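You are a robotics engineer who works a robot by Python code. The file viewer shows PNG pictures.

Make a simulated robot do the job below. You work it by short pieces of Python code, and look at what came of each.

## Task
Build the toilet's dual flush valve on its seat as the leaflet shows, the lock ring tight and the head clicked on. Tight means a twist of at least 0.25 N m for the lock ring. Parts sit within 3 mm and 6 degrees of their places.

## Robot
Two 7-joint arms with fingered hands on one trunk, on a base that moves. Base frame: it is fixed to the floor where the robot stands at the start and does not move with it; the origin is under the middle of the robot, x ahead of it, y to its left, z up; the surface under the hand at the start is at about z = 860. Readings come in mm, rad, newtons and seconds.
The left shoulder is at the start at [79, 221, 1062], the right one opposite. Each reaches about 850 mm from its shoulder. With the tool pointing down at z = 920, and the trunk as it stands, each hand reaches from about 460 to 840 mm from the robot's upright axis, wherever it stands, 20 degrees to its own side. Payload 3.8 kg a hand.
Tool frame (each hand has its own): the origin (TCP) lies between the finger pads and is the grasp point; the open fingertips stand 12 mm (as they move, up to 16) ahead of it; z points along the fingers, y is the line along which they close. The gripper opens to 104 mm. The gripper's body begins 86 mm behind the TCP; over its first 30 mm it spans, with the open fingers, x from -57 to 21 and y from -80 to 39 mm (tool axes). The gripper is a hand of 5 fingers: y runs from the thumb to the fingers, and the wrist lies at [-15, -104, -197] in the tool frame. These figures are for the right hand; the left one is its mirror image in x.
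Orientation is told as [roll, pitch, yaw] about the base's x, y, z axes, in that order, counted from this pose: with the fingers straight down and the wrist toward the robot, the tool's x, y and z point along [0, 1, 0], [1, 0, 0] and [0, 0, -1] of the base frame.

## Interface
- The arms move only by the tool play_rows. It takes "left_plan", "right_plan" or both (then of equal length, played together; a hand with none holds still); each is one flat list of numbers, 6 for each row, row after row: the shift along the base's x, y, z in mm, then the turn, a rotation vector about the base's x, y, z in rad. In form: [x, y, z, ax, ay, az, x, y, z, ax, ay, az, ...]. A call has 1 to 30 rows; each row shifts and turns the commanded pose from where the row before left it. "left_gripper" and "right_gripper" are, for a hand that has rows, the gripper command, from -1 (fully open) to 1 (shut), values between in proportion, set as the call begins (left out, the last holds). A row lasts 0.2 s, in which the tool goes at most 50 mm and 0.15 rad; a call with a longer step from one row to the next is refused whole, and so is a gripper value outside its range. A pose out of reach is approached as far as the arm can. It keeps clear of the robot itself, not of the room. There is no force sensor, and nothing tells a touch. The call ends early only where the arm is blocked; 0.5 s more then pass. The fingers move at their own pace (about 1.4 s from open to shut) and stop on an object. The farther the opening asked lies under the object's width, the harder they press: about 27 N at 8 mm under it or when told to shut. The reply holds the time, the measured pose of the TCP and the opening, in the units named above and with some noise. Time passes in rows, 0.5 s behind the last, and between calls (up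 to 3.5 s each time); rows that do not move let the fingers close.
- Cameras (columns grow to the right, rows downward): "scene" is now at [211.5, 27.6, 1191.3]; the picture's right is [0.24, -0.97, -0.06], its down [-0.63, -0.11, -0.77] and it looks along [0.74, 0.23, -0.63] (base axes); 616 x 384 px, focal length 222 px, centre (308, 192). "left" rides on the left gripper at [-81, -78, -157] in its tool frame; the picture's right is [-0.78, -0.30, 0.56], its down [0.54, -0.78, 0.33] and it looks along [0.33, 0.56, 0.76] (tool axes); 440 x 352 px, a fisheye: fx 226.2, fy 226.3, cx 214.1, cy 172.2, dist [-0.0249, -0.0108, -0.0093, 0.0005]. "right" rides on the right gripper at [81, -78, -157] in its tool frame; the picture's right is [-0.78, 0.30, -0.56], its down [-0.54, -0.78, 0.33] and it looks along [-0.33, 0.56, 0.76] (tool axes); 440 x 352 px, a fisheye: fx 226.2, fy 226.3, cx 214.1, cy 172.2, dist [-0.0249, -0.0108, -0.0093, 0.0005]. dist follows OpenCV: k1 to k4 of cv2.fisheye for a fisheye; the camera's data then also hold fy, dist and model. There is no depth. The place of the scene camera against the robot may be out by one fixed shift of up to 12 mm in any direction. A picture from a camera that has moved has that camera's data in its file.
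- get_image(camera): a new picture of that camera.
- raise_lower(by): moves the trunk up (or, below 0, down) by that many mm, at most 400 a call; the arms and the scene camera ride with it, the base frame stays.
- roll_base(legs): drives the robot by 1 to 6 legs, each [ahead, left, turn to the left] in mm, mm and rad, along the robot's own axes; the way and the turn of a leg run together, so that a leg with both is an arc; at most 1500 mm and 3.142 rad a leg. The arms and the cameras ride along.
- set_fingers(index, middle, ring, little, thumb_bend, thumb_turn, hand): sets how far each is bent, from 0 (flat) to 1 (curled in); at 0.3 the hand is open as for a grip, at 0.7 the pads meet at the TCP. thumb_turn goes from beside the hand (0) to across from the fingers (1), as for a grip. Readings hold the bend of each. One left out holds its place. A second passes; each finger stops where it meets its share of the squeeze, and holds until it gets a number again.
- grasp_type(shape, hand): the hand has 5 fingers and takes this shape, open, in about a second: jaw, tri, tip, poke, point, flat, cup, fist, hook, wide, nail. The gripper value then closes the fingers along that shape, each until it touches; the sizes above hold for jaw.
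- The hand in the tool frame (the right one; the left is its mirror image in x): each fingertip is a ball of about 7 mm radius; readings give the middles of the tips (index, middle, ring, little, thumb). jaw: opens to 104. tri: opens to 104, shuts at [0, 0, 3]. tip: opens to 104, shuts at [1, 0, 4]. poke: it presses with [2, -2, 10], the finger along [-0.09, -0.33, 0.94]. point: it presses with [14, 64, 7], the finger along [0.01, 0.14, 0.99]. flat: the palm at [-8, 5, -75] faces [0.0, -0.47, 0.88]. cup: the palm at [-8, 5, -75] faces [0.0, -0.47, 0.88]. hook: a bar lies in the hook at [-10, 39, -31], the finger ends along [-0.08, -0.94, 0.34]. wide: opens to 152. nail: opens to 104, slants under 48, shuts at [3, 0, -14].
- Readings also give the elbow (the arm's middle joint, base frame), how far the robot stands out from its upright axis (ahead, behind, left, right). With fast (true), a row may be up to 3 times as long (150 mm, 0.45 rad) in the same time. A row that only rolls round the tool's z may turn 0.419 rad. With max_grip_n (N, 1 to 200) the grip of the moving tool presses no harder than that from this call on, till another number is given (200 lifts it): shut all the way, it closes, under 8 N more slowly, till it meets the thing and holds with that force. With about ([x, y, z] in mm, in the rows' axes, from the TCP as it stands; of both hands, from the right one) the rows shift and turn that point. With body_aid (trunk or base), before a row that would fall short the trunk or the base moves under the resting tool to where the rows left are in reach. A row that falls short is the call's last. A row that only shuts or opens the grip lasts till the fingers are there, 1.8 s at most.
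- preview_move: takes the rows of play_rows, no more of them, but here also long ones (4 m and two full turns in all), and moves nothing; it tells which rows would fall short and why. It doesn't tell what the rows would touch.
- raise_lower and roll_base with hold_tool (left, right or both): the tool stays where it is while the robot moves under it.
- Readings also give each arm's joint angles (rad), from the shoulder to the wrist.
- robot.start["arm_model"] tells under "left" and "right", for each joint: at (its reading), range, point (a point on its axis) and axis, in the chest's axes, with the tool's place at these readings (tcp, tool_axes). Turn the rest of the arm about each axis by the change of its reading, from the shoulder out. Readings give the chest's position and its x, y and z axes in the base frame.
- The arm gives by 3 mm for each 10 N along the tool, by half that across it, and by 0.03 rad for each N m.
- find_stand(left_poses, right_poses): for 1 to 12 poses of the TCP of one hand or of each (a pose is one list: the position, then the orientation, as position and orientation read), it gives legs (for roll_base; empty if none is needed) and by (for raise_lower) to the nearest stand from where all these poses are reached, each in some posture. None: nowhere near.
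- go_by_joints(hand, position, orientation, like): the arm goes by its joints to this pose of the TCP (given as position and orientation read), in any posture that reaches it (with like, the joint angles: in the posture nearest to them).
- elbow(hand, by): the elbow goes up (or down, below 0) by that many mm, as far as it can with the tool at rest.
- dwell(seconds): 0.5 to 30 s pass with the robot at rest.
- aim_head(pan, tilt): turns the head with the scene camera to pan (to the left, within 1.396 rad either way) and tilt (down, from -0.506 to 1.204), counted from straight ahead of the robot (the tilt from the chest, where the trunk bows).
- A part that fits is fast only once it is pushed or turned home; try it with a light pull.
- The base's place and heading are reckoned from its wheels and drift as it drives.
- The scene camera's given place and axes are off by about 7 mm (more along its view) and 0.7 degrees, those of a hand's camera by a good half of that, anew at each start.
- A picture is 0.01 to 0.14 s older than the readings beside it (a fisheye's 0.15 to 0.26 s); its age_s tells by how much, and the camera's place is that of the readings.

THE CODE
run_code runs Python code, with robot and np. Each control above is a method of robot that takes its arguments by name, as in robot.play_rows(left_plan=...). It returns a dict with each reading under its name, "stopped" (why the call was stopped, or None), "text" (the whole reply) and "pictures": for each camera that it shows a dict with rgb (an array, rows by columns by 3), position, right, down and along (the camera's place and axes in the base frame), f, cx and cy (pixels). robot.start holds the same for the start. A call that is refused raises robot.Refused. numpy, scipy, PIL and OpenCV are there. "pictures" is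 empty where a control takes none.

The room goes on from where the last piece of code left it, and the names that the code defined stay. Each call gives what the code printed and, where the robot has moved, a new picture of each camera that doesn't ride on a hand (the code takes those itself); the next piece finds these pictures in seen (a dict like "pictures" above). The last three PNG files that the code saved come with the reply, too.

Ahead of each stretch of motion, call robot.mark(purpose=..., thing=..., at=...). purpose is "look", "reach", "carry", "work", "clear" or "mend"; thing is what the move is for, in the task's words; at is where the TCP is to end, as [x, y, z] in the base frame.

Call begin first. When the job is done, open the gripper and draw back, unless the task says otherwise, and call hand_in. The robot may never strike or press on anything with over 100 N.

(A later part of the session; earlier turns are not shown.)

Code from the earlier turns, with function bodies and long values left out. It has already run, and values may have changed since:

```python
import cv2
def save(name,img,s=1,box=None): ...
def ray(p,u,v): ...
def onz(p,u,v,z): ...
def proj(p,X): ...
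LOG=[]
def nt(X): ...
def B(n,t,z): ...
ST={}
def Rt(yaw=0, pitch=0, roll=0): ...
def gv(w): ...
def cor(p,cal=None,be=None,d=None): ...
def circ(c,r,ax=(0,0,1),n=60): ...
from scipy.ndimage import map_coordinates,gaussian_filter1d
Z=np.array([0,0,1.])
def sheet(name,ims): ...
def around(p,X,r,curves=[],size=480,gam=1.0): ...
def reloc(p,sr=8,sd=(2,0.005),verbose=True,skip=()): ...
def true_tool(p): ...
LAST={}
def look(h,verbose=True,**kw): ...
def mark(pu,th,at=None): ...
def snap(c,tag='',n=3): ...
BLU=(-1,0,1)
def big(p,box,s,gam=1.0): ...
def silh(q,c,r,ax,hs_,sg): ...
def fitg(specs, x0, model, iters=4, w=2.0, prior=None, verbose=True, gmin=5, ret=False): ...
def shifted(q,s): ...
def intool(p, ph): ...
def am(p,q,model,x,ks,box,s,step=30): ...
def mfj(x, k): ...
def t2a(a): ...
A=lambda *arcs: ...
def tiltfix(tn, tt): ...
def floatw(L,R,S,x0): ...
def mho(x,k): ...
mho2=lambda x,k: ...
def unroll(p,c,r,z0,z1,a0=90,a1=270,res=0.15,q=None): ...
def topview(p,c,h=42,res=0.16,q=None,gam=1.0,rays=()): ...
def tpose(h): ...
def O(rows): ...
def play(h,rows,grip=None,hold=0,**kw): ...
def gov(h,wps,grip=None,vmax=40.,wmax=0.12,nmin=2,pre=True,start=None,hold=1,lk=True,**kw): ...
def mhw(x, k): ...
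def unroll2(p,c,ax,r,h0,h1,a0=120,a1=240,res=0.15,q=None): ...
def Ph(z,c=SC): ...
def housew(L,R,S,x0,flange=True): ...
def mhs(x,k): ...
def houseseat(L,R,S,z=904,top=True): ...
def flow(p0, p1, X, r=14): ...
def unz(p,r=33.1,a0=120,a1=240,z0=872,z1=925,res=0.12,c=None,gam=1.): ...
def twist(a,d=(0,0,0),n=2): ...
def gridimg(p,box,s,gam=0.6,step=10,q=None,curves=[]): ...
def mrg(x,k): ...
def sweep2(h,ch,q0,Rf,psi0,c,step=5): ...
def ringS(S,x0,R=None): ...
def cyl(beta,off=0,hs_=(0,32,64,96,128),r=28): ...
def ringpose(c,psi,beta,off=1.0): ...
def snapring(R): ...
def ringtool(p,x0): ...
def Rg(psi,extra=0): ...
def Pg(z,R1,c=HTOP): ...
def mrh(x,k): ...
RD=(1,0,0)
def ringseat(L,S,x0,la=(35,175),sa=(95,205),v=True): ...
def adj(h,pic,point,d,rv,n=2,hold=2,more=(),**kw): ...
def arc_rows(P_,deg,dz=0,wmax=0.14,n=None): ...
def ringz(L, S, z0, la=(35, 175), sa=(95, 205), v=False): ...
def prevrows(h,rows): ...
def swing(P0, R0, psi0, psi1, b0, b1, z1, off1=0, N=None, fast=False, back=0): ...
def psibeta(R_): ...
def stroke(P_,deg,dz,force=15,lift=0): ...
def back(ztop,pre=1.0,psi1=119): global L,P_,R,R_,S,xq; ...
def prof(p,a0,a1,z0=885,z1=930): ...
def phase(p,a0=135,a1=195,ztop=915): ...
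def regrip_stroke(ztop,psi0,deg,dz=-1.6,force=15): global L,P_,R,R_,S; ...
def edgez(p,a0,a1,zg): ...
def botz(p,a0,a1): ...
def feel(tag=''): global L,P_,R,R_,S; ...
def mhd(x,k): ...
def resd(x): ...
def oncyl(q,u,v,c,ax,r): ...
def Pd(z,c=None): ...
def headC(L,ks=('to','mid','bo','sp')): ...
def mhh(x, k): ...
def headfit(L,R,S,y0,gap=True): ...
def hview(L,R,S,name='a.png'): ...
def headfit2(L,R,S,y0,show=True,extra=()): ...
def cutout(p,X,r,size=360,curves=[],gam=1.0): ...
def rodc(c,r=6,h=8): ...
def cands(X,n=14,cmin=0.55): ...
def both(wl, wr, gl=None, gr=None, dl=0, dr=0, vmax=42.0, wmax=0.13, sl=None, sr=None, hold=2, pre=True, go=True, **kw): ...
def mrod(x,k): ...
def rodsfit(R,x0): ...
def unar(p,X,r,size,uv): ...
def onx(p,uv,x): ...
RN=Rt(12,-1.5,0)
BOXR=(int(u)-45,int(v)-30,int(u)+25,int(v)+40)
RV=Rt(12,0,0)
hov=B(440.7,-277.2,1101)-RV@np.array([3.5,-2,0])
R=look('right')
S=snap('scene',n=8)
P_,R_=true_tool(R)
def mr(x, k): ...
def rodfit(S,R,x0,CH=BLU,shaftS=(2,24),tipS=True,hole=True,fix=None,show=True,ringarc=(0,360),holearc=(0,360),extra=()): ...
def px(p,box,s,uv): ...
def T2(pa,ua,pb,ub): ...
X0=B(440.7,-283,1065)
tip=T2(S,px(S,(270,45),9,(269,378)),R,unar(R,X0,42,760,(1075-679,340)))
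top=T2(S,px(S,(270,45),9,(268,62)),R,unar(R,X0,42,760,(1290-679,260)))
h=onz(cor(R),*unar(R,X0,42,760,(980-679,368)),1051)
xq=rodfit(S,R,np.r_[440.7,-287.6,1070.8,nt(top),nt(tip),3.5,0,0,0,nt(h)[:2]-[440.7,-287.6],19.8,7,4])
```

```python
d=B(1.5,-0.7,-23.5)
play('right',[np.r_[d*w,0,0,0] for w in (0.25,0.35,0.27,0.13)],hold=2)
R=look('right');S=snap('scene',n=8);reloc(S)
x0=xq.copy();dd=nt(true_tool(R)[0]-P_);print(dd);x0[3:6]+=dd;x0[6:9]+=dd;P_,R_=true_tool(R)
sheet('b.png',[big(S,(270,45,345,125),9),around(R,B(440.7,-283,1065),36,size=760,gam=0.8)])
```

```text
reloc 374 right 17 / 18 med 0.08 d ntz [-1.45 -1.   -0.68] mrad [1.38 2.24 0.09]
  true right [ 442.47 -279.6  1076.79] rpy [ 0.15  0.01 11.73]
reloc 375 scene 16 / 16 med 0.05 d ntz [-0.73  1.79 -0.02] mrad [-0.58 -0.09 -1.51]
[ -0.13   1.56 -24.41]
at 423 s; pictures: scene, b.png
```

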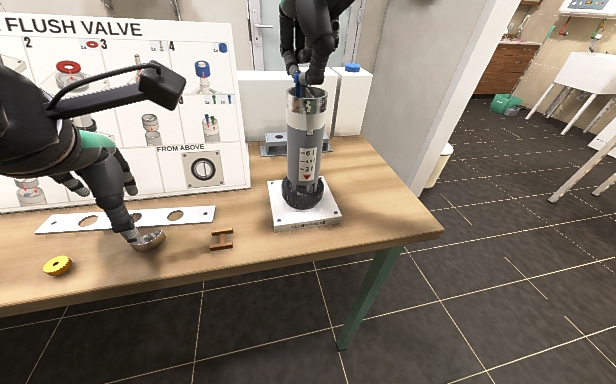

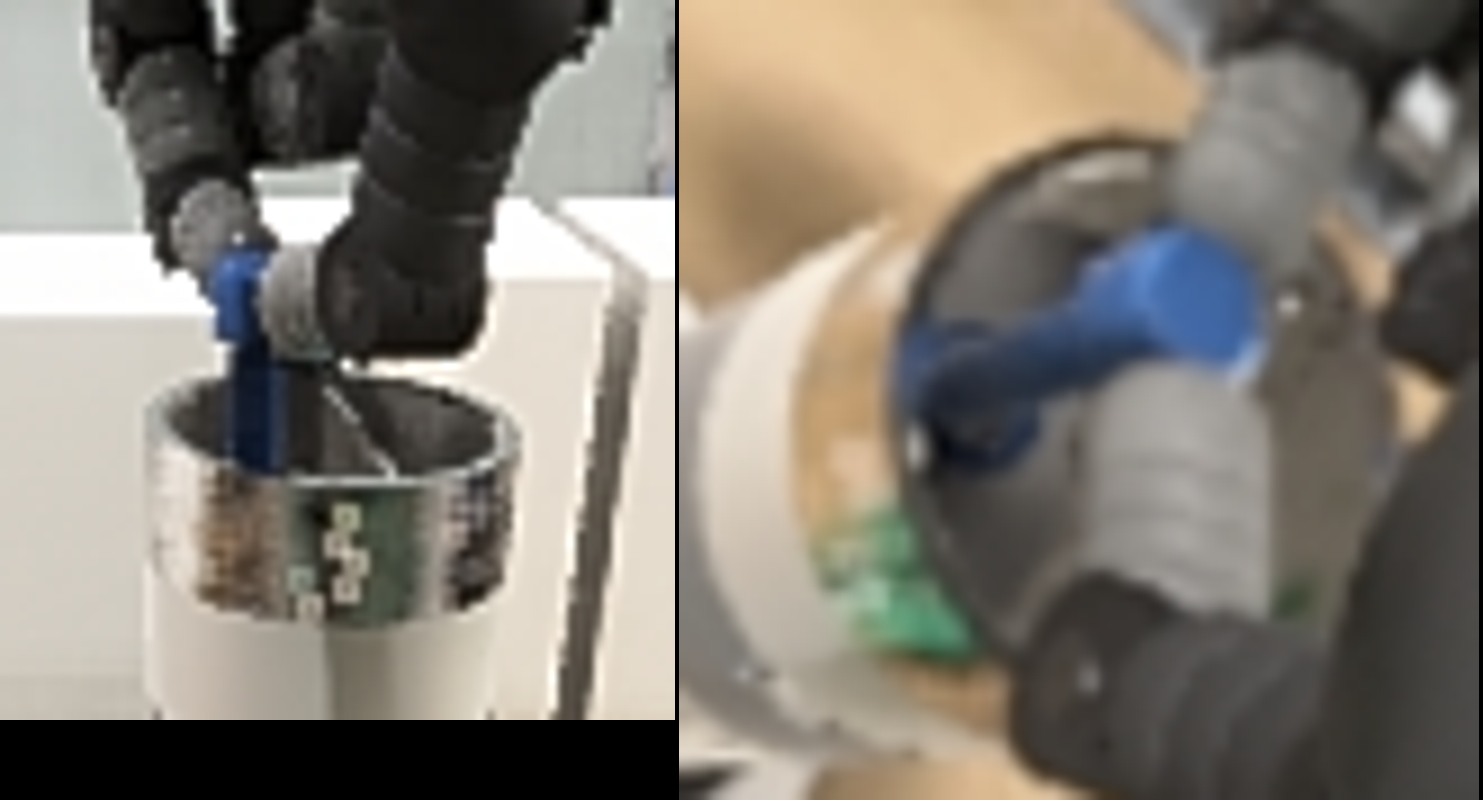

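```python
def headsnap(R,show=False,ring=None):
    # offset of the head as this picture sees it (rim centre, table frame)
    def m(x,k):
        c=B(*x[:3]);return {'to':(c,27.8,Z),'mid':(c-19.9*Z,27.8,Z),'bo':(c-42.2*Z,27.8,Z)}[k]
    az=np.degrees(np.arctan2(*nt(cor(R)['position']-B(440.7,-287.6,0))[[1,0]]))%360
    sp=[(R,'mid',dict(arc=(az-58,az+55),sign=1,ch=(0,0,1))),(R,'bo',dict(arc=(az-50,az+20),sign=-1)),(R,'to',dict(arc=[(az-115,az+70)],sign=1,ch=(1,0,0),w=1.5))]
    x=fitg(sp,[440.7,-287.4,1072],m,w=2,gmin=3,prior=lambda x:[(x[2]-1072.3)*1.5],verbose=show);return x
Ra=LOG[372];Pa,Rm=true_tool(Ra);TIPT=Rm.T@(B(*xq[6:9])+xq[10:13]-Pa);TOPT=Rm.T@(B(*xq[3:6])+xq[10:13]-Pa);print(TIPT,TOPT)
HB=np.array([0.2,9.78,-20.5])
for p in (Ra,R):
    c=headsnap(p,True);Pp,Rp=true_tool(p);print('tip-hole',nt(Pp+Rp@TIPT)-c-HB)
x0[10:13]=xq[10:13]
x1=rodfit(S,R,x0,shaftS=(14,26),tipS=False,hole=False,fix=lambda x:np.r_[(x[3:6]-x[6:9]-(xq[3:6]-xq[6:9]))*3,(x[13:]-xq[13:])*10,(x[9]-3.8)*5])
```

```text
[ 5.05 -2.16 20.95] [  5.53  -2.45 -17.51]
 fit [ 440.84 -287.19 1072.51] r:mid(20,-0.11,0.12) r:bo(14,-0.12,0.12) r:to(36,+0.13,0.13)
tip-hole [-1.6   0.82 28.25]
 fit [ 440.29 -287.53 1072.45] r:mid(22,-0.06,0.13) r:bo(14,-0.12,0.13) r:to(29,+0.01,0.12)
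tip-hole [-1.17  2.71  3.9 ]
 fit [ 441.09 -287.22 1071.18  439.45 -274.48 1093.13  440.05 -274.26 1054.67    3.62   -0.84   -0.52    1.68    0.2     9.78   20.51    7.47    3.96] s:('mid', 'S')(20,+0.00,0.13) s:('bo', 'S')(16,+0.00,0.13) s:('bo', 'S')|(8,+1.00,1.00) s:('mid', 'S')|(7,-0.13,0.13) r:('mid', 'R')(23,+0.00,0.13) r:('bo', 'R')(14,+0.00,0.01) r:('to', 'R')(30,+0.00,0.13) s:('tip', 'S')|(8,+0.64,0.64) s:('tip', 'S')|(8,+0.88,0.88) s:('neck', 'S')|(3,+0.50,0.50) s:('top', 'S')(21,-0.01,0.37) r:('tip', 'R')|(4,-0.41,0.44) r:('tip', 'R')|(8,-0.25,0.25) r:('tip', 'R')(0,+0.00,0.00) r:('top', 'R')(28,-0.00,0.12) r:('neck', 'R')|(5,-0.25,0.25)
tip rel rim [ -1.04  12.96 -16.52] len 38.469257690774946 lean [-0.89 -0.33] hole [ 0.2   9.78 20.51] tip-hole [-1.23  3.17] over floor 3.99564844115692
at 423 s; pictures: a.png
```

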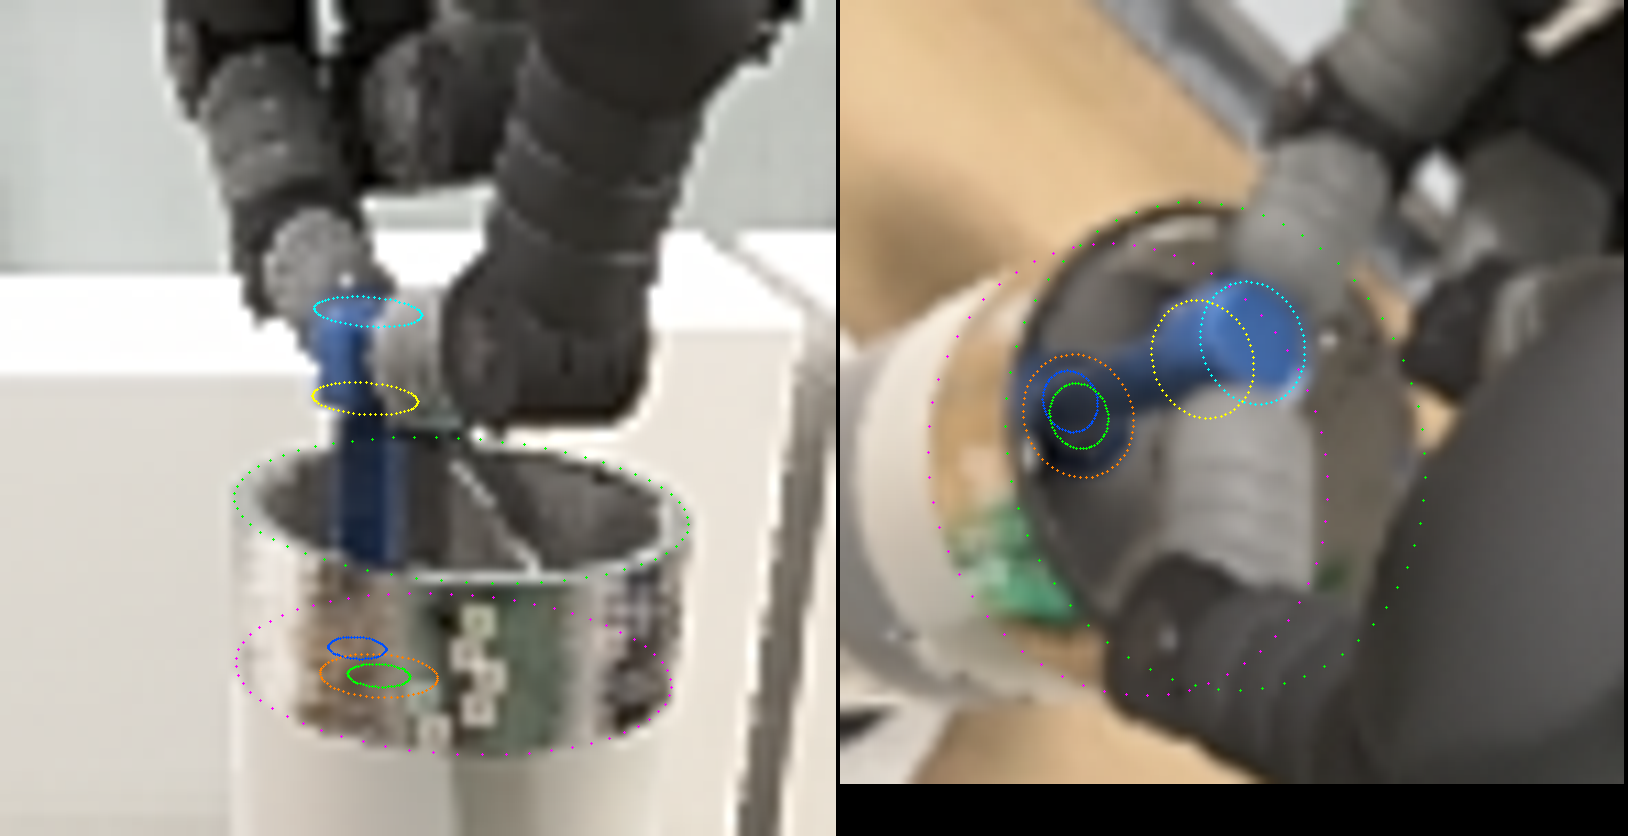

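```python
def tipcheck(H,show=True):
    global R,S,P_,R_
    R=look('right',verbose=False);S=snap('scene',n=8);reloc(S,verbose=False);c=headsnap(R);P_,R_=true_tool(R);e=nt(P_+R_@TIPT)-c-H
    print('tip-hole',e,'open',ST['right_opening'],'tool',nt(P_))
    if show:
        cc=B(*(c+H))
        sheet('b.png',[around(S,B(440.7,-283,1080),42,size=640,gam=0.8),around(R,B(440.7,-283,1068),36,[circ(P_+R_@TOPT,6.2,R_@(TOPT-TIPT)),circ(P_+R_@TIPT,3.6,R_@(TOPT-TIPT)),circ(cc,7.5,Z)],size=760,gam=0.55)])
    return e
play('right',[np.r_[B(0.7,-1.6,-0.7),0,0,0],np.r_[B(0.5,-1.2,-1.0),0,0,0]],hold=2)
e=tipcheck(HB)
```

```text
tip-hole [ 1.03 -2.02  1.92] open 7.5 tool [ 444.55 -284.25 1074.84]
at 424 s; pictures: scene, b.png
```

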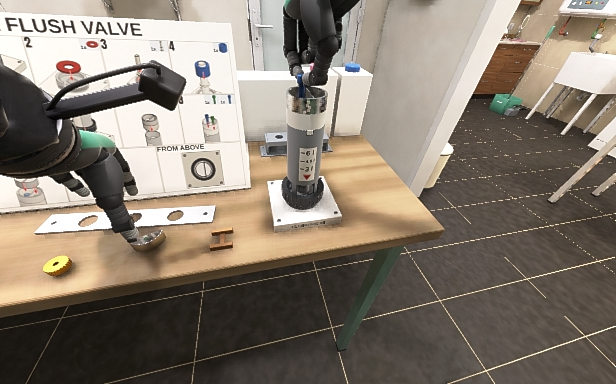

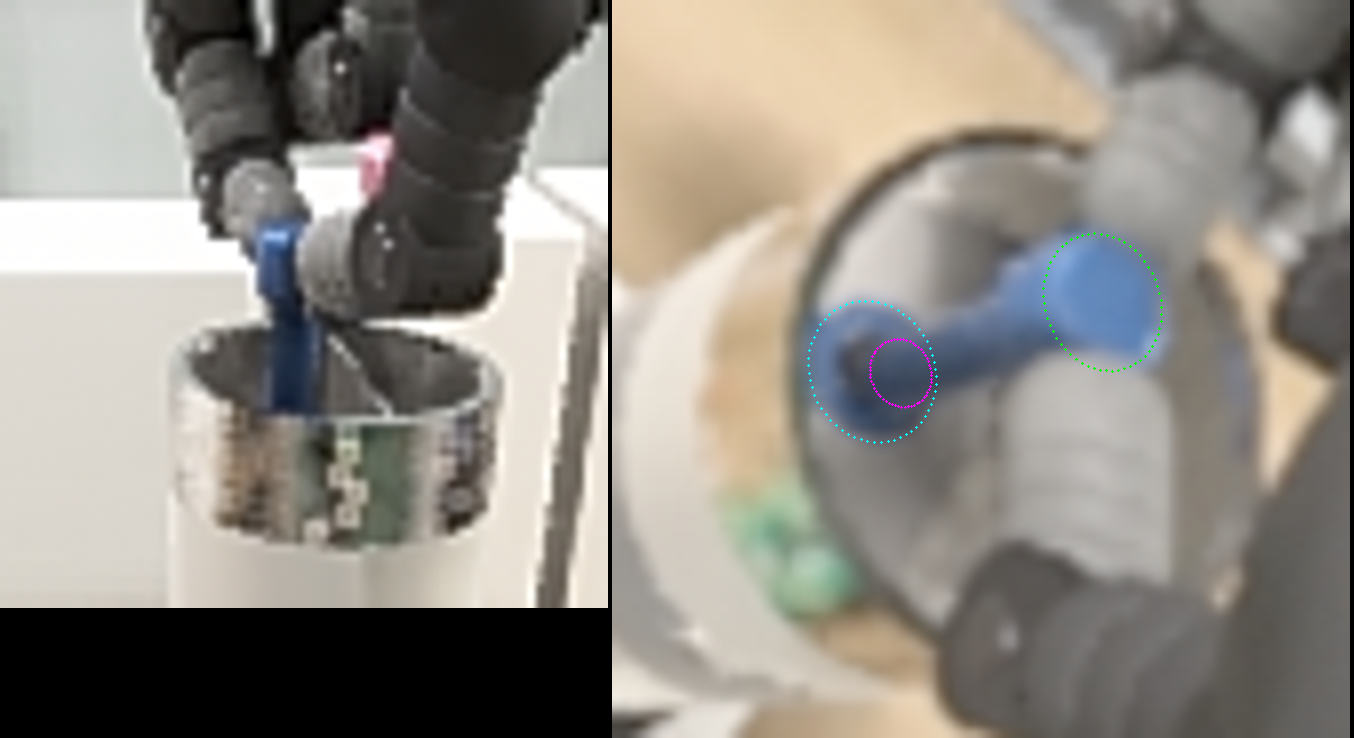

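```python
play('right',[np.r_[B(-0.45,0.85,-0.2),0,0,0]]*2,hold=4)
e=tipcheck(HB)
```

```text
tip-hole [0.33 0.1  1.36] open 7.5 tool [ 443.71 -281.85 1074.85]
at 425 s; pictures: scene, b.png
```

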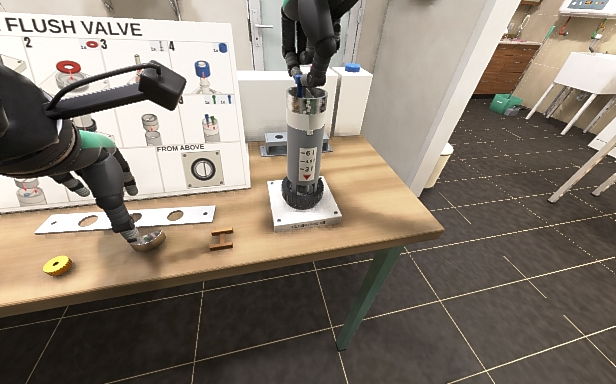

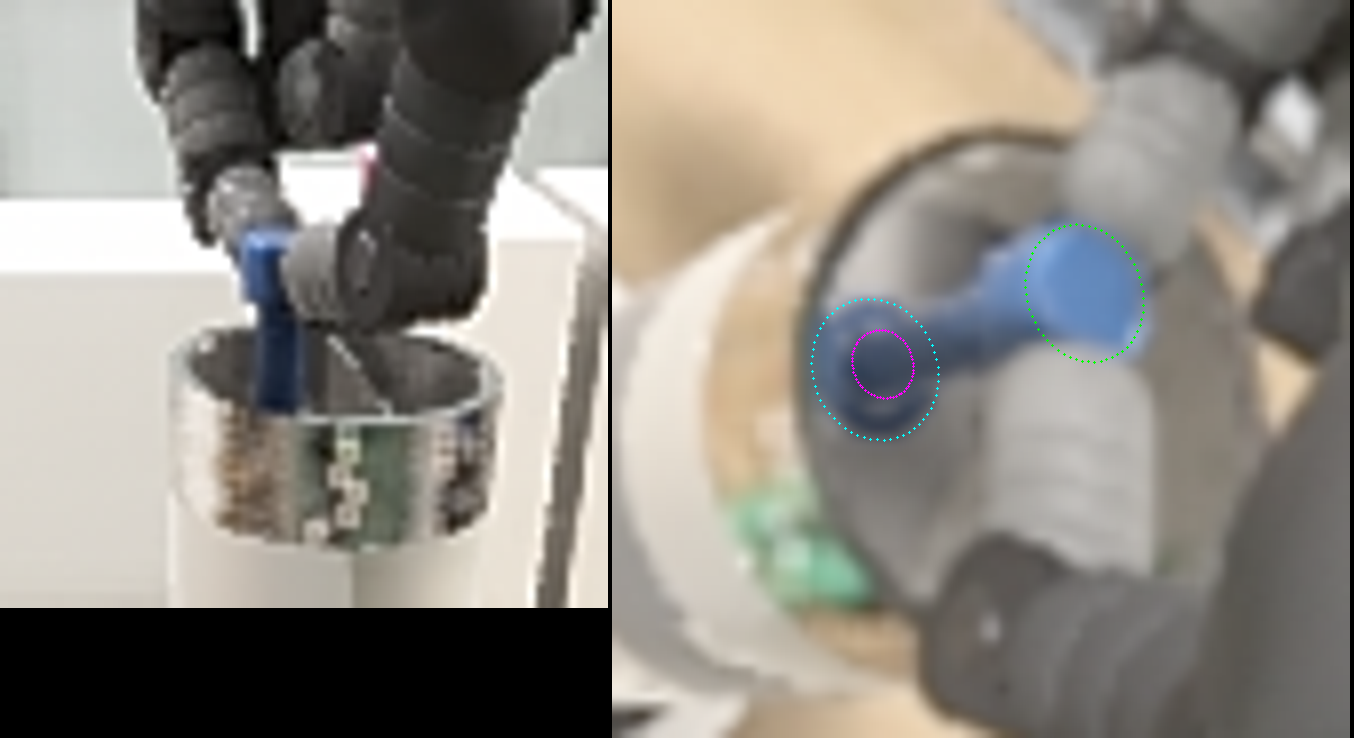

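```python
play('right',[np.r_[B(-0.05,-0.03,-1.0),0,0,0]]*4,hold=2)
e=tipcheck(HB)
```

```text
tip-hole [ 0.94 -0.89 -0.34] open 7.7 tool [ 444.38 -282.94 1072.88]
at 427 s; pictures: scene, b.png
```

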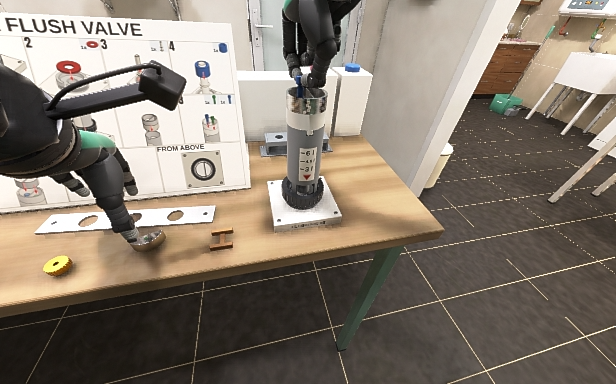

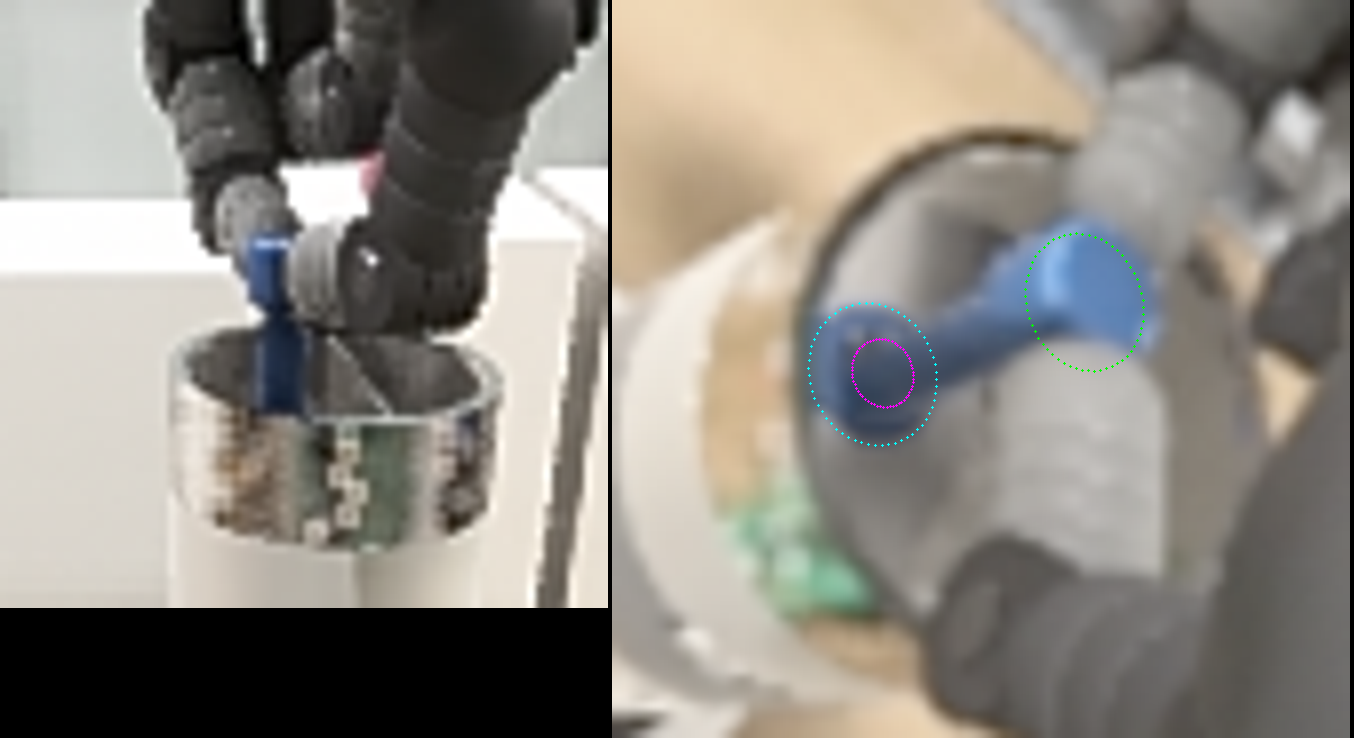

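```python
ims=[]
for p in (LOG[372],LOG[376],LOG[378],snap('right',n=16)):
    if p.get('d') is None: reloc(p,verbose=False)
    c=headsnap(p);im=topview(p,B(*(c+HB)),14,0.07,gam=0.5).astype(float)
    im=np.clip((im-40)*1.9,0,255).astype(np.uint8);m=im.shape[0]//2
    cv2.circle(im,(m,m),int(4.3/0.07),(255,255,0),1);ims.append(im)
sheet('a.png',ims)
print(ST['right_fingertips'])
sheet('b.png',[big(LOG[378],BOXR,10,0.6),big(R,BOXR,10,0.6)])
```

```text
[[4.0, 9.3, -13.8], [-8.4, -2.4, -53.8], [-25.3, -6.1, -61.4], [-37.6, -7.8, -67.4], [2.5, -12.4, -15.1]]
at 427 s; pictures: a.png, b.png
```

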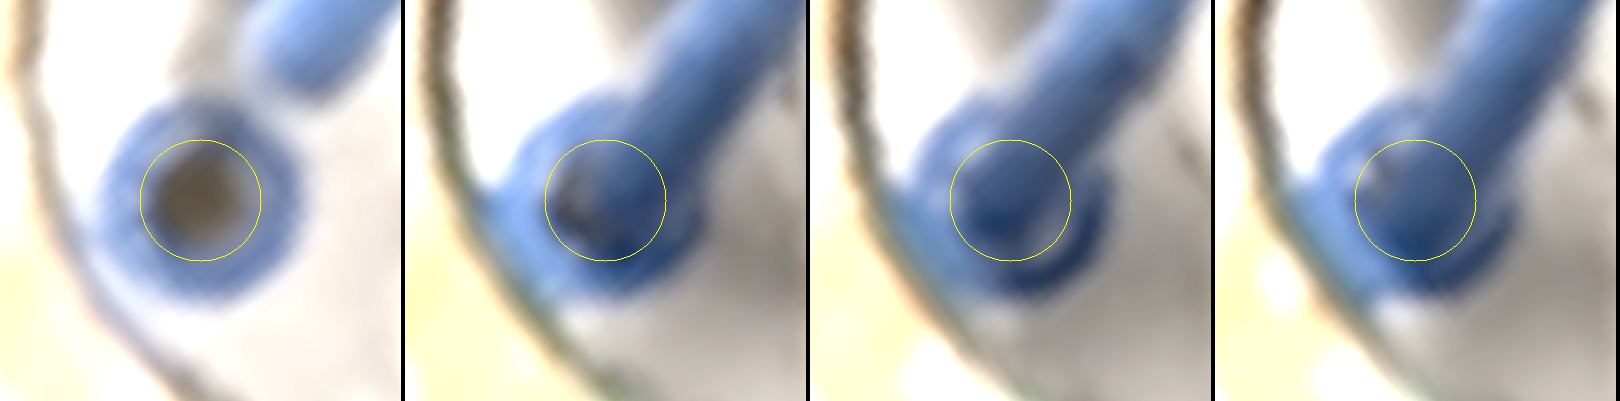

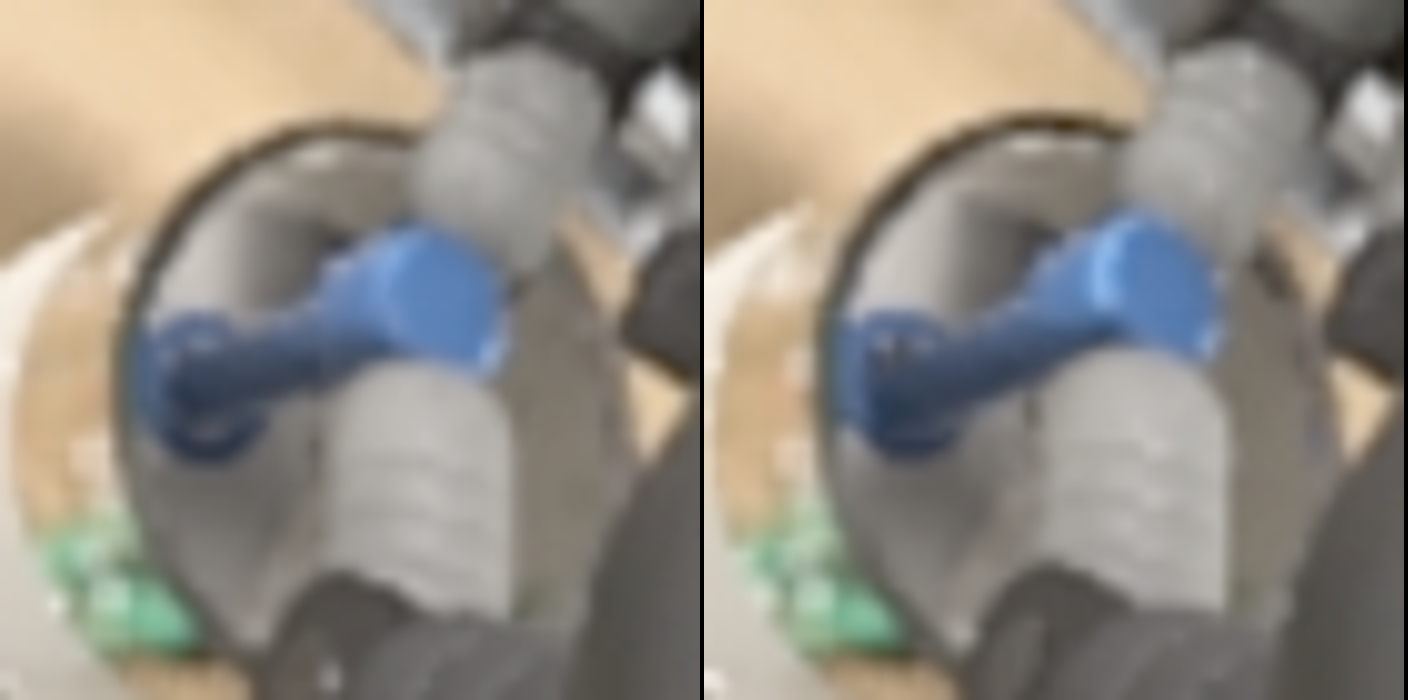

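```python
def tipview(H,n=16,h=14):
    global R,S,P_,R_
    R=snap('right',n=n);reloc(R,verbose=False);LAST['right']=R;S=snap('scene',n=8);reloc(S,verbose=False);P_,R_=true_tool(R)
    c=headsnap(R);im=topview(R,B(*(c+H)),h,h/300,gam=0.5).astype(float)
    im=np.clip((im-40)*1.9,0,255).astype(np.uint8);m=im.shape[0]//2
    for r_ in (4.,7.5): cv2.circle(im,(m,m),int(r_*300/h),(255,255,0),1)
    sheet('a.png',[im,big(R,BOXR,8,0.6),big(S,(285,60,330,110),11,0.7)])
    print('tool rel rim',nt(P_)-c,'model tip-hole',nt(P_+R_@TIPT)-c-H,ST['right_fingertips'][0],ST['right_fingertips'][4],ST['right_opening'])
play('right',[np.r_[B(0,0.2,2.0),0,0,0],np.r_[B(0.2,0.7,0.8),0,0,0]],hold=4)
tipview(HB)
```

```text
tool rel rim [4.3  5.85 1.92] model tip-hole [0.96 0.63 1.47] [3.6, 9.8, -13.4] [1.8, -13.5, -14.9] 7.7
at 428 s; pictures: scene, a.png
```

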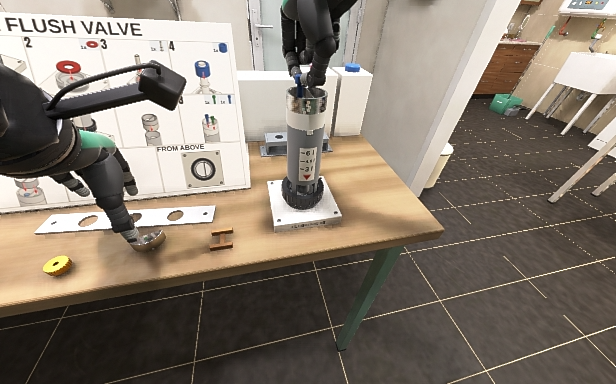

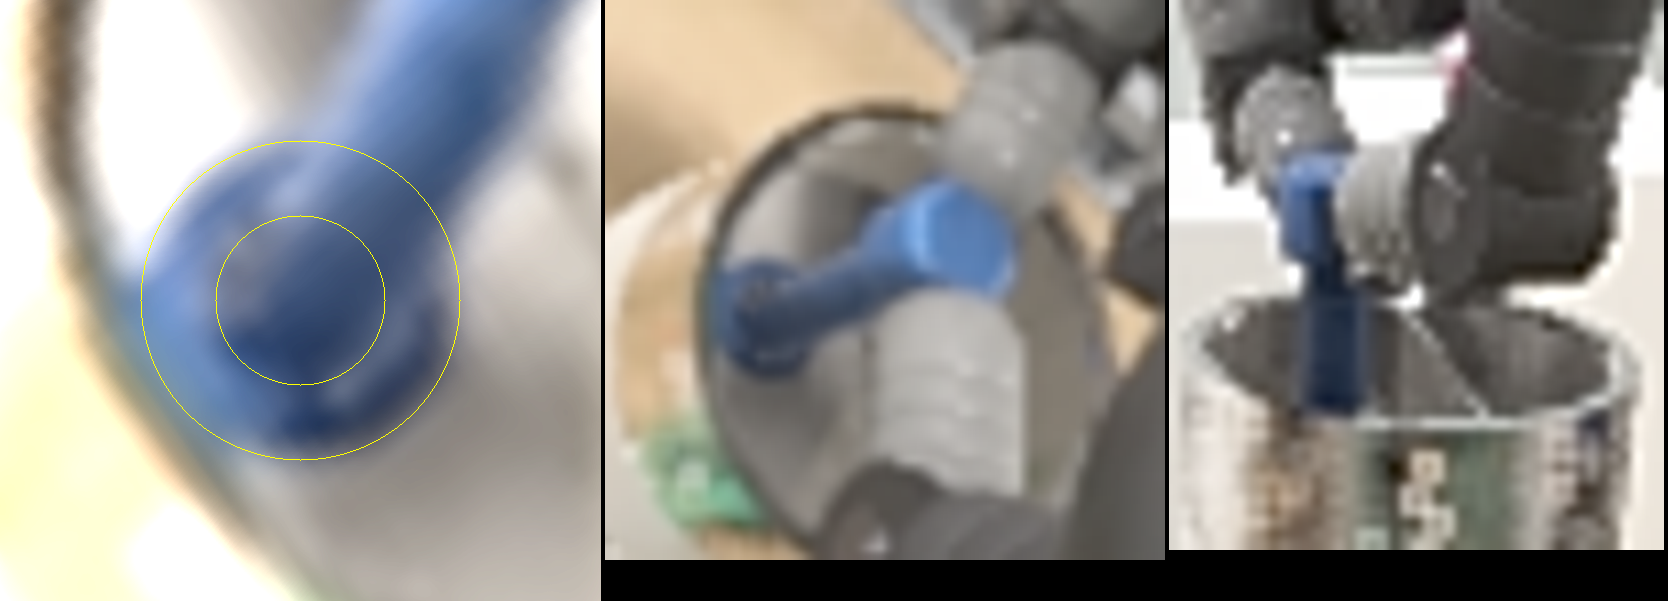

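```python
def rodfit2(S,R,x0,H,CH=BLU,show=True,len_=38.5,sR=(3,17),sS=(15,26)):
    sp=[(S,'mid',dict(arc=(110,220),sign=1)),(S,'bo',dict(arc=[(110,160),(195,225)],sign=-1)),(S,'mid',dict(side=(1,3,17),sign=1)),
        (R,'mid',dict(arc=(85,200),sign=1,ch=(0,0,1))),(R,'bo',dict(arc=(95,165),sign=-1)),(R,'to',dict(arc=[(30,215)],sign=1,ch=(1,0,0),w=1.5)),
        (S,'tip',dict(side=(1,*sS),sign=-1,ch=CH,step=1.2)),(S,'tip',dict(side=(-1,*sS),sign=-1,ch=CH,step=1.2)),(S,'neck',dict(side=(-1,1,8),sign=-1,ch=CH,step=1.2)),(S,'top',dict(arc=(-30,70),sign=-1,ch=CH)),
        (R,'tip',dict(side=(1,sR[0]+7,sR[1]),sign=-1,ch=CH,step=1.)),(R,'tip',dict(side=(-1,sR[0]+7,sR[1]+6),sign=-1,ch=CH,step=1.)),(R,'top',dict(arc=[(-110,30)],sign=-1,ch=CH)),(R,'top',dict(arc=[(90,160)],sign=-1,ch=(0,1,0),w=1.2)),(R,'neck',dict(side=(-1,1,8),sign=-1,ch=CH,step=1.2))]
    sp=[(p,(k,p['cam'][0].upper()),o) for p,k,o in sp]
    x0=np.array(x0,float);x0[13:16]=[H[0],H[1],-H[2]]
    pr=lambda x:np.r_[(x[:3]-[441,-287.3,1071.1])*1.0,x[10:13]*0.7,(np.linalg.norm(x[3:6]-x[6:9])-len_)*5,(x[13:]-x0[13:])*10,(x[9]-3.8)*3]
    x=fitg(sp,x0,mr,w=1.8,gmin=3,prior=pr)
    tip=x[6:9]-x[:3];ax=x[3:6]-x[6:9]
    print('lean',np.degrees(ax[:2]/ax[2]),'tip-hole',tip-H,'top-hole',x[3:6]-x[:3]-H)
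    if show: sheet('b.png',[around(p,B(440.7,-283,1075),34,[circ(*mr(x,(k,p['cam'][0].upper()))) for k in ('to','mid','top','neck','tip','ring')],size=800,gam=0.7) for p in (S,R)])
    return x
def rodguess(R):
    P_,R_=true_tool(R);c=headsnap(R);x0=xq.copy();x0[:3]=[441.06,-287.2,1071.15];o=B(*c)-B(*x0[:3]);x0[10:13]=o
    x0[3:6]=nt(P_+R_@TOPT-o);x0[6:9]=nt(P_+R_@TIPT-o);return x0
x1=rodfit2(S,R,rodguess(R),HB)
x_=rodfit2(LOG[379],LOG[378],rodguess(LOG[378]),HB,show=False)
x_=rodfit2(LOG[381],LOG[380],rodguess(LOG[380]),HB,show=False)
```

```text
fit [ 440.73 -287.28 1071.36  441.73 -277.09 1091.41  441.09 -278.26 1052.94    4.09   -0.37   -0.15    1.17    0.2     9.78   20.5     7.47    3.96] s:('mid', 'S')(21,-0.00,0.25) s:('bo', 'S')(16,-0.00,0.07) s:('mid', 'S')|(7,+0.11,0.24) r:('mid', 'R')(23,+0.01,0.13) r:('bo', 'R')(14,-0.24,0.24) r:('to', 'R')(30,+0.02,0.12) s:('tip', 'S')|(10,-0.13,0.13) s:('tip', 'S')|(10,-0.13,0.13) s:('neck', 'S')|(6,-0.13,0.13) s:('top', 'S')(20,+0.00,0.25) r:('tip', 'R')|(7,+0.11,0.11) r:('tip', 'R')|(13,+0.12,0.25) r:('top', 'R')(28,-0.00,0.14) r:('top', 'R')(14,+0.01,0.20) r:('neck', 'R')|(6,-0.26,0.26)
lean [0.95 1.75] tip-hole [ 0.16 -0.76  2.07] top-hole [ 0.8   0.41 40.55]
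 fit [ 440.41 -287.31 1071.47  440.44 -277.29 1090.94  441.19 -277.45 1052.45    4.04   -0.42    0.02    1.58    0.2     9.78   20.5     7.47    3.96] s:('mid', 'S')(21,+0.00,0.25) s:('bo', 'S')(16,-0.06,0.13) s:('mid', 'S')|(7,+0.13,0.13) r:('mid', 'R')(23,-0.01,0.25) r:('bo', 'R')(14,-0.19,0.19) r:('to', 'R')(29,+0.13,0.13) s:('tip', 'S')|(10,-0.37,0.37) s:('tip', 'S')|(10,-0.07,0.07) s:('neck', 'S')|(6,-0.20,0.20) s:('top', 'S')(20,+0.00,0.13) r:('tip', 'R')|(7,+0.12,0.12) r:('tip', 'R')|(13,+0.13,0.25) r:('top', 'R')(28,+0.06,0.25) r:('top', 'R')(12,-0.06,0.18) r:('neck', 'R')|(6,-0.31,0.31)
lean [-1.13  0.24] tip-hole [0.59 0.08 1.48] top-hole [-0.17  0.24 39.98]
 fit [ 440.55 -287.35 1071.21  441.97 -278.09 1090.29  439.23 -277.63 1051.89    4.06   -0.69    0.02    2.14    0.2     9.78   20.5     7.47    3.96] s:('mid', 'S')(20,+0.01,0.24) s:('bo', 'S')(16,+0.01,0.12) s:('mid', 'S')|(7,+0.12,0.24) r:('mid', 'R')(20,-0.12,0.13) r:('bo', 'R')(14,-0.12,0.13) r:('to', 'R')(29,+0.13,0.13) s:('tip', 'S')|(10,-0.10,0.19) s:('tip', 'S')|(10,-0.37,0.37) s:('neck', 'S')|(6,+0.06,0.06) s:('top', 'S')(20,+0.00,0.12) r:('tip', 'R')|(7,+0.17,0.21) r:('tip', 'R')|(12,+0.12,0.19) r:('top', 'R')(28,+0.00,0.13) r:('top', 'R')(13,-0.04,0.05) r:('neck', 'R')|(6,-0.14,0.14)
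lean [ 4.1  -0.68] tip-hole [-1.52 -0.07  1.18] top-hole [ 1.23 -0.52 39.58]
at 428 s; pictures: b.png
```

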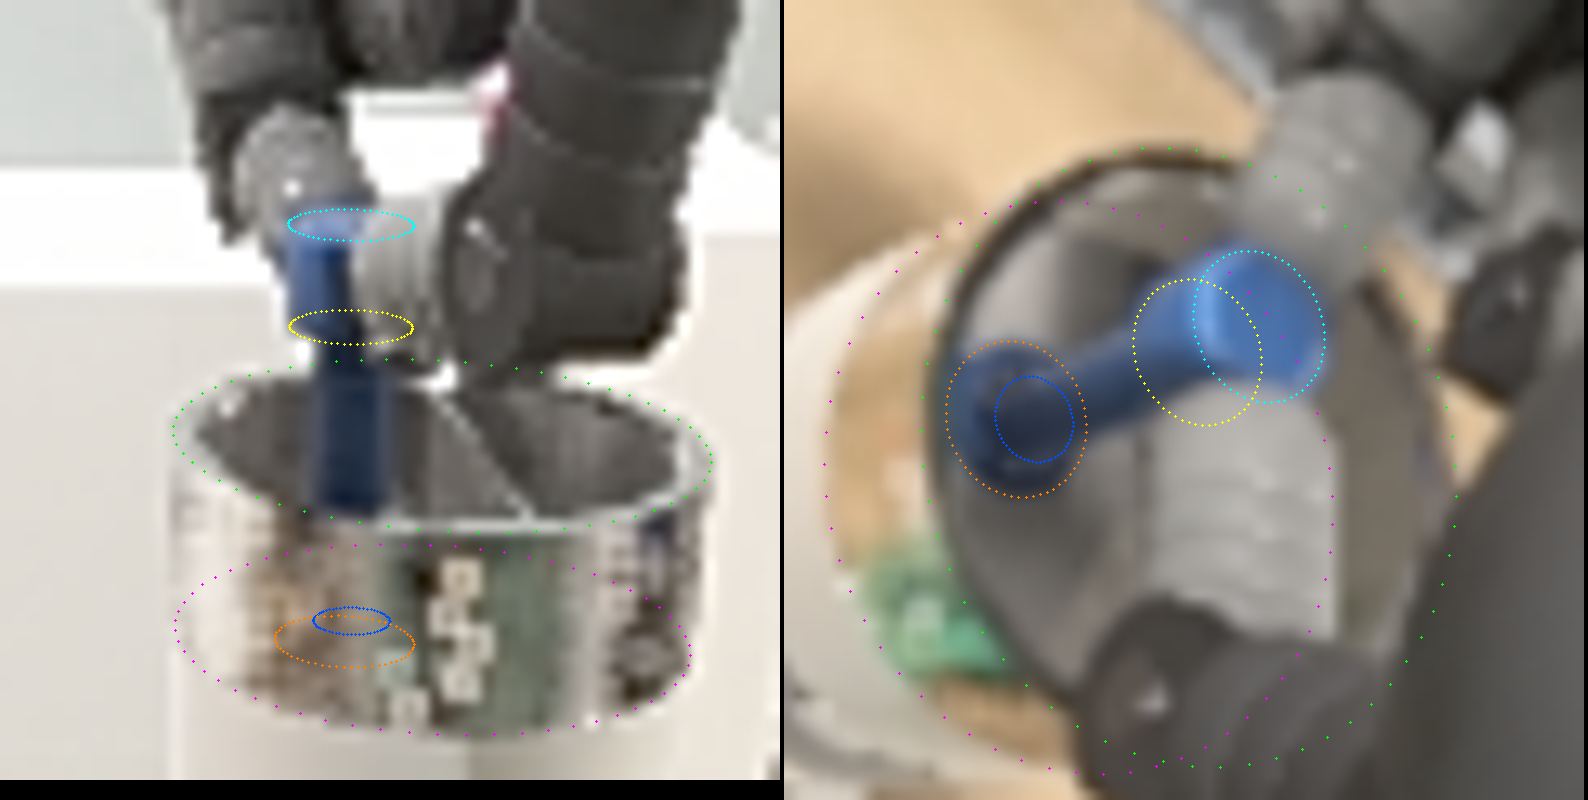

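```python
HB=np.array([-0.16,10.0,-19.7])
def prof(p,H,perp=0.):
    q=cor(p);c=B(*(headsnap(p)+H));a=q['position']-c;a[2]=0;a/=np.linalg.norm(a);b=np.cross(a,Z)
    s=np.arange(-10,10.1,0.5)
    def samp(Pn):
        uv=proj(q,Pn);return np.stack([map_coordinates(p['f32'][...,k],[uv[:,1],uv[:,0]],order=3) for k in range(3)],-1)
    al=np.mean([samp(c+np.outer(s,a)+b*(perp+k)) for k in (-1,0,1)],0)
    pe=np.mean([samp(c+np.outer(s,b)-a*k) for k in (10,12,14,16)],0)
    return s,al,pe,nt(a),nt(b)
np.set_printoptions(linewidth=260)
for p in (LOG[372],LOG[376],LOG[378],LOG[382],R):
    s,al,pe,a,b=prof(p,HB)
    Pp,Rp=true_tool(p);e=nt(Pp+Rp@TIPT)-headsnap(p)-HB
    print(p['id'],'model',e,'along',round(e[:2]@a[:2],2),'perp',round(e[:2]@b[:2],2),a[:2],b[:2])
    print(' s  ',s[14:38]);print(' Y  ',(al@[.3,.59,.11])[14:38].round().astype(int));print(' B-R',(al@[-1,0,1])[14:38].round().astype(int))
    w=np.clip(pe@[-1,0,1]-8,0,None);print(' shaft centre perp',round((w*s).sum()/w.sum(),2), (pe@[.3,.59,.11])[::2].round().astype(int))
```

```text
372 model [-1.24  0.6  27.45] along 1.36 perp -0.19 [-0.83  0.55] [0.55 0.83]
 s   [-3.  -2.5 -2.  -1.5 -1.  -0.5  0.   0.5  1.   1.5  2.   2.5  3.   3.5  4.   4.5  5.   5.5  6.   6.5  7.   7.5  8.   8.5]
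 Y   [ 37  34  32  30  29  29  29  30  31  31  31  32  33  36  42  49  56  62  69  78  89 101 110 112]
 B-R [ 0 -3 -6 -8 -8 -9 -9 -9 -8 -7 -4  1  7 14 22 30 35 38 38 34 29 24 19 16]
 shaft centre perp 0.6 [143 140 136 132 125 107  77  58  53  55  61  70  84  99  95  77  73  81  91 101 109]
376 model [ 1.39 -2.24  1.12] along -2.38 perp -1.13 [-0.84  0.54] [0.54 0.84]
 s   [-3.  -2.5 -2.  -1.5 -1.  -0.5  0.   0.5  1.   1.5  2.   2.5  3.   3.5  4.   4.5  5.   5.5  6.   6.5  7.   7.5  8.   8.5]
 Y   [34 34 34 33 31 30 30 29 29 28 25 24 27 33 42 50 56 61 65 68 69 68 63 57]
 B-R [27 26 25 24 23 21 19 16 13 11  9 10 13 19 27 36 44 49 49 46 39 29 19  8]
 shaft centre perp -0.09 [94 94 88 78 65 48 34 31 35 42 50 60 75 82 71 67 72 79 87 93 99]
378 model [ 0.69 -0.12  0.56] along -0.64 perp 0.29 [-0.83  0.56] [0.56 0.83]
 s   [-3.  -2.5 -2.  -1.5 -1.  -0.5  0.   0.5  1.   1.5  2.   2.5  3.   3.5  4.   4.5  5.   5.5  6.   6.5  7.   7.5  8.   8.5]
 Y   [28 28 27 27 26 26 25 24 23 21 21 22 25 29 34 39 44 46 46 48 51 53 53 53]
 B-R [20 20 21 21 21 21 21 21 20 20 20 20 21 23 26 29 32 33 32 29 23 16  8 -1]
 shaft centre perp 1.95 [119 113 109 105 101  91  66  42  32  33  39  48  57  69  82  77  61  57  59  63  67]
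382 model [ 1.32 -1.13 -1.19] along -1.72 perp -0.22 [-0.84  0.55] [0.55 0.84]
 s   [-3.  -2.5 -2.  -1.5 -1.  -0.5  0.   0.5  1.   1.5  2.   2.5  3.   3.5  4.   4.5  5.   5.5  6.   6.5  7.   7.5  8.   8.5]
 Y   [32 32 31 31 31 31 30 29 29 28 28 27 28 31 36 44 52 57 57 55 52 50 48 49]
 B-R [25 24 24 24 24 24 24 24 24 24 25 26 29 33 37 41 45 46 44 39 32 23 13  2]
 shaft centre perp 1.2 [112 109 102  96  92  84  59  37  31  34  40  48  59  73  75  59  55  57  61  66  70]
383 model [1.32 0.41 0.67] along -0.86 perp 1.08 [-0.83  0.56] [0.56 0.83]
 s   [-3.  -2.5 -2.  -1.5 -1.  -0.5  0.   0.5  1.   1.5  2.   2.5  3.   3.5  4.   4.5  5.   5.5  6.   6.5  7.   7.5  8.   8.5]
 Y   [31 30 29 29 29 28 27 26 26 25 25 24 24 27 31 37 41 43 45 47 49 51 50 50]
 B-R [22 22 21 21 21 21 21 20 20 20 20 21 22 25 29 32 34 35 34 30 24 17  9  0]
 shaft centre perp 1.52 [112 110 105 101 100  92  69  44  34  34  39  45  54  67  76  67  55  53  56  59  62]
at 428 s; pictures: none, as the robot has not moved
```

```python
a=np.array([-0.83,0.56]);base=np.array([0.45,0.35])
pts=[(base,-0.3),(base,-0.8),(base+0.0*a,-1.3),(base-0.7*a,-1.6),(base,-1.8),(base+0.7*a,-2.0),(base,-2.4),(base,-3.2),(base,-4.0)]
P0=np.zeros(3);rows=[]
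for xy,z in pts:
    P1=B(xy[0],xy[1],z);rows.append(np.r_[P1-P0,0,0,0]);P0=P1
play('right',rows,hold=2)
tipview(HB)
x1=rodfit2(S,R,rodguess(R),HB,show=False)
```

```text
tool rel rim [ 3.47  5.88 -2.78] model tip-hole [ 0.51  0.45 -4.02] [3.6, 9.8, -13.4] [1.8, -13.5, -14.9] 7.7
 fit [ 440.67 -287.22 1071.23  441.2  -277.06 1086.01  440.47 -278.23 1047.54    4.26   -0.3    -0.21    1.36   -0.16   10.     19.7     7.47    3.96] s:('mid', 'S')(21,-0.01,0.24) s:('bo', 'S')(16,+0.00,0.12) s:('mid', 'S')|(7,-0.02,0.23) r:('mid', 'R')(23,+0.12,0.25) r:('bo', 'R')(14,-0.13,0.13) r:('to', 'R')(27,-0.00,0.13) s:('tip', 'S')|(9,-0.12,0.12) s:('tip', 'S')|(10,-0.06,0.06) s:('neck', 'S')|(6,-0.17,0.17) s:('top', 'S')(20,+0.13,0.25) r:('tip', 'R')|(6,+0.33,0.56) r:('tip', 'R')|(9,+0.12,0.24) r:('top', 'R')(28,+0.01,0.14) r:('top', 'R')(13,+0.06,0.18) r:('neck', 'R')|(6,-0.25,0.25)
lean [1.09 1.75] tip-hole [-0.04 -1.01 -4.  ] top-hole [ 0.7   0.16 34.48]
at 430 s; pictures: scene, a.png
```

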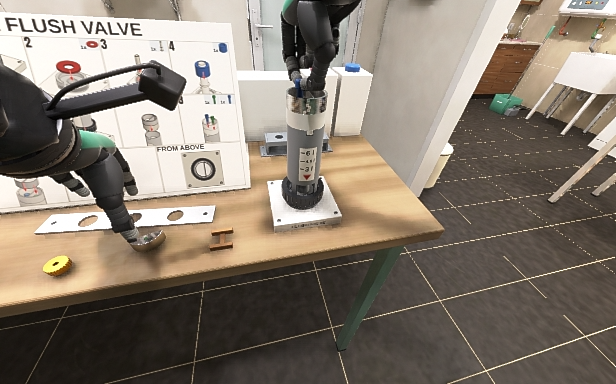

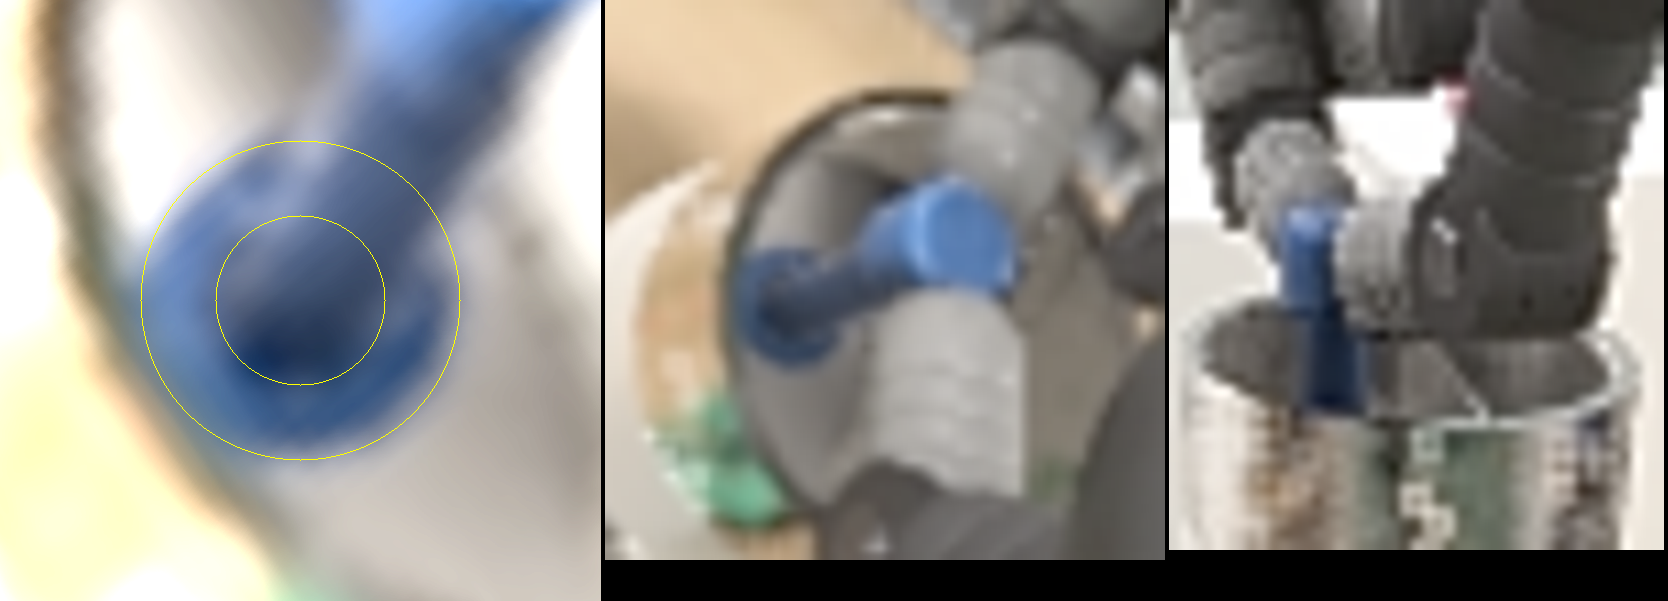

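```python
play('right',[np.r_[B(-0.1,0,-1.1),0,0,0]]*3,hold=1)
mark('clear','blue push rod',B(443,-282,1100))
play('right',[np.zeros(6)]*3,grip=gv(24),hold=1,max_grip_n=20)
tipview(HB,n=6)
```

```text
tool rel rim [ 3.12  6.26 -5.  ] model tip-hole [ 0.14  0.82 -6.24] [2.5, 19.9, -12.8] [1.7, -20.2, -15.5] 24.4
at 433 s; pictures: scene, a.png
```

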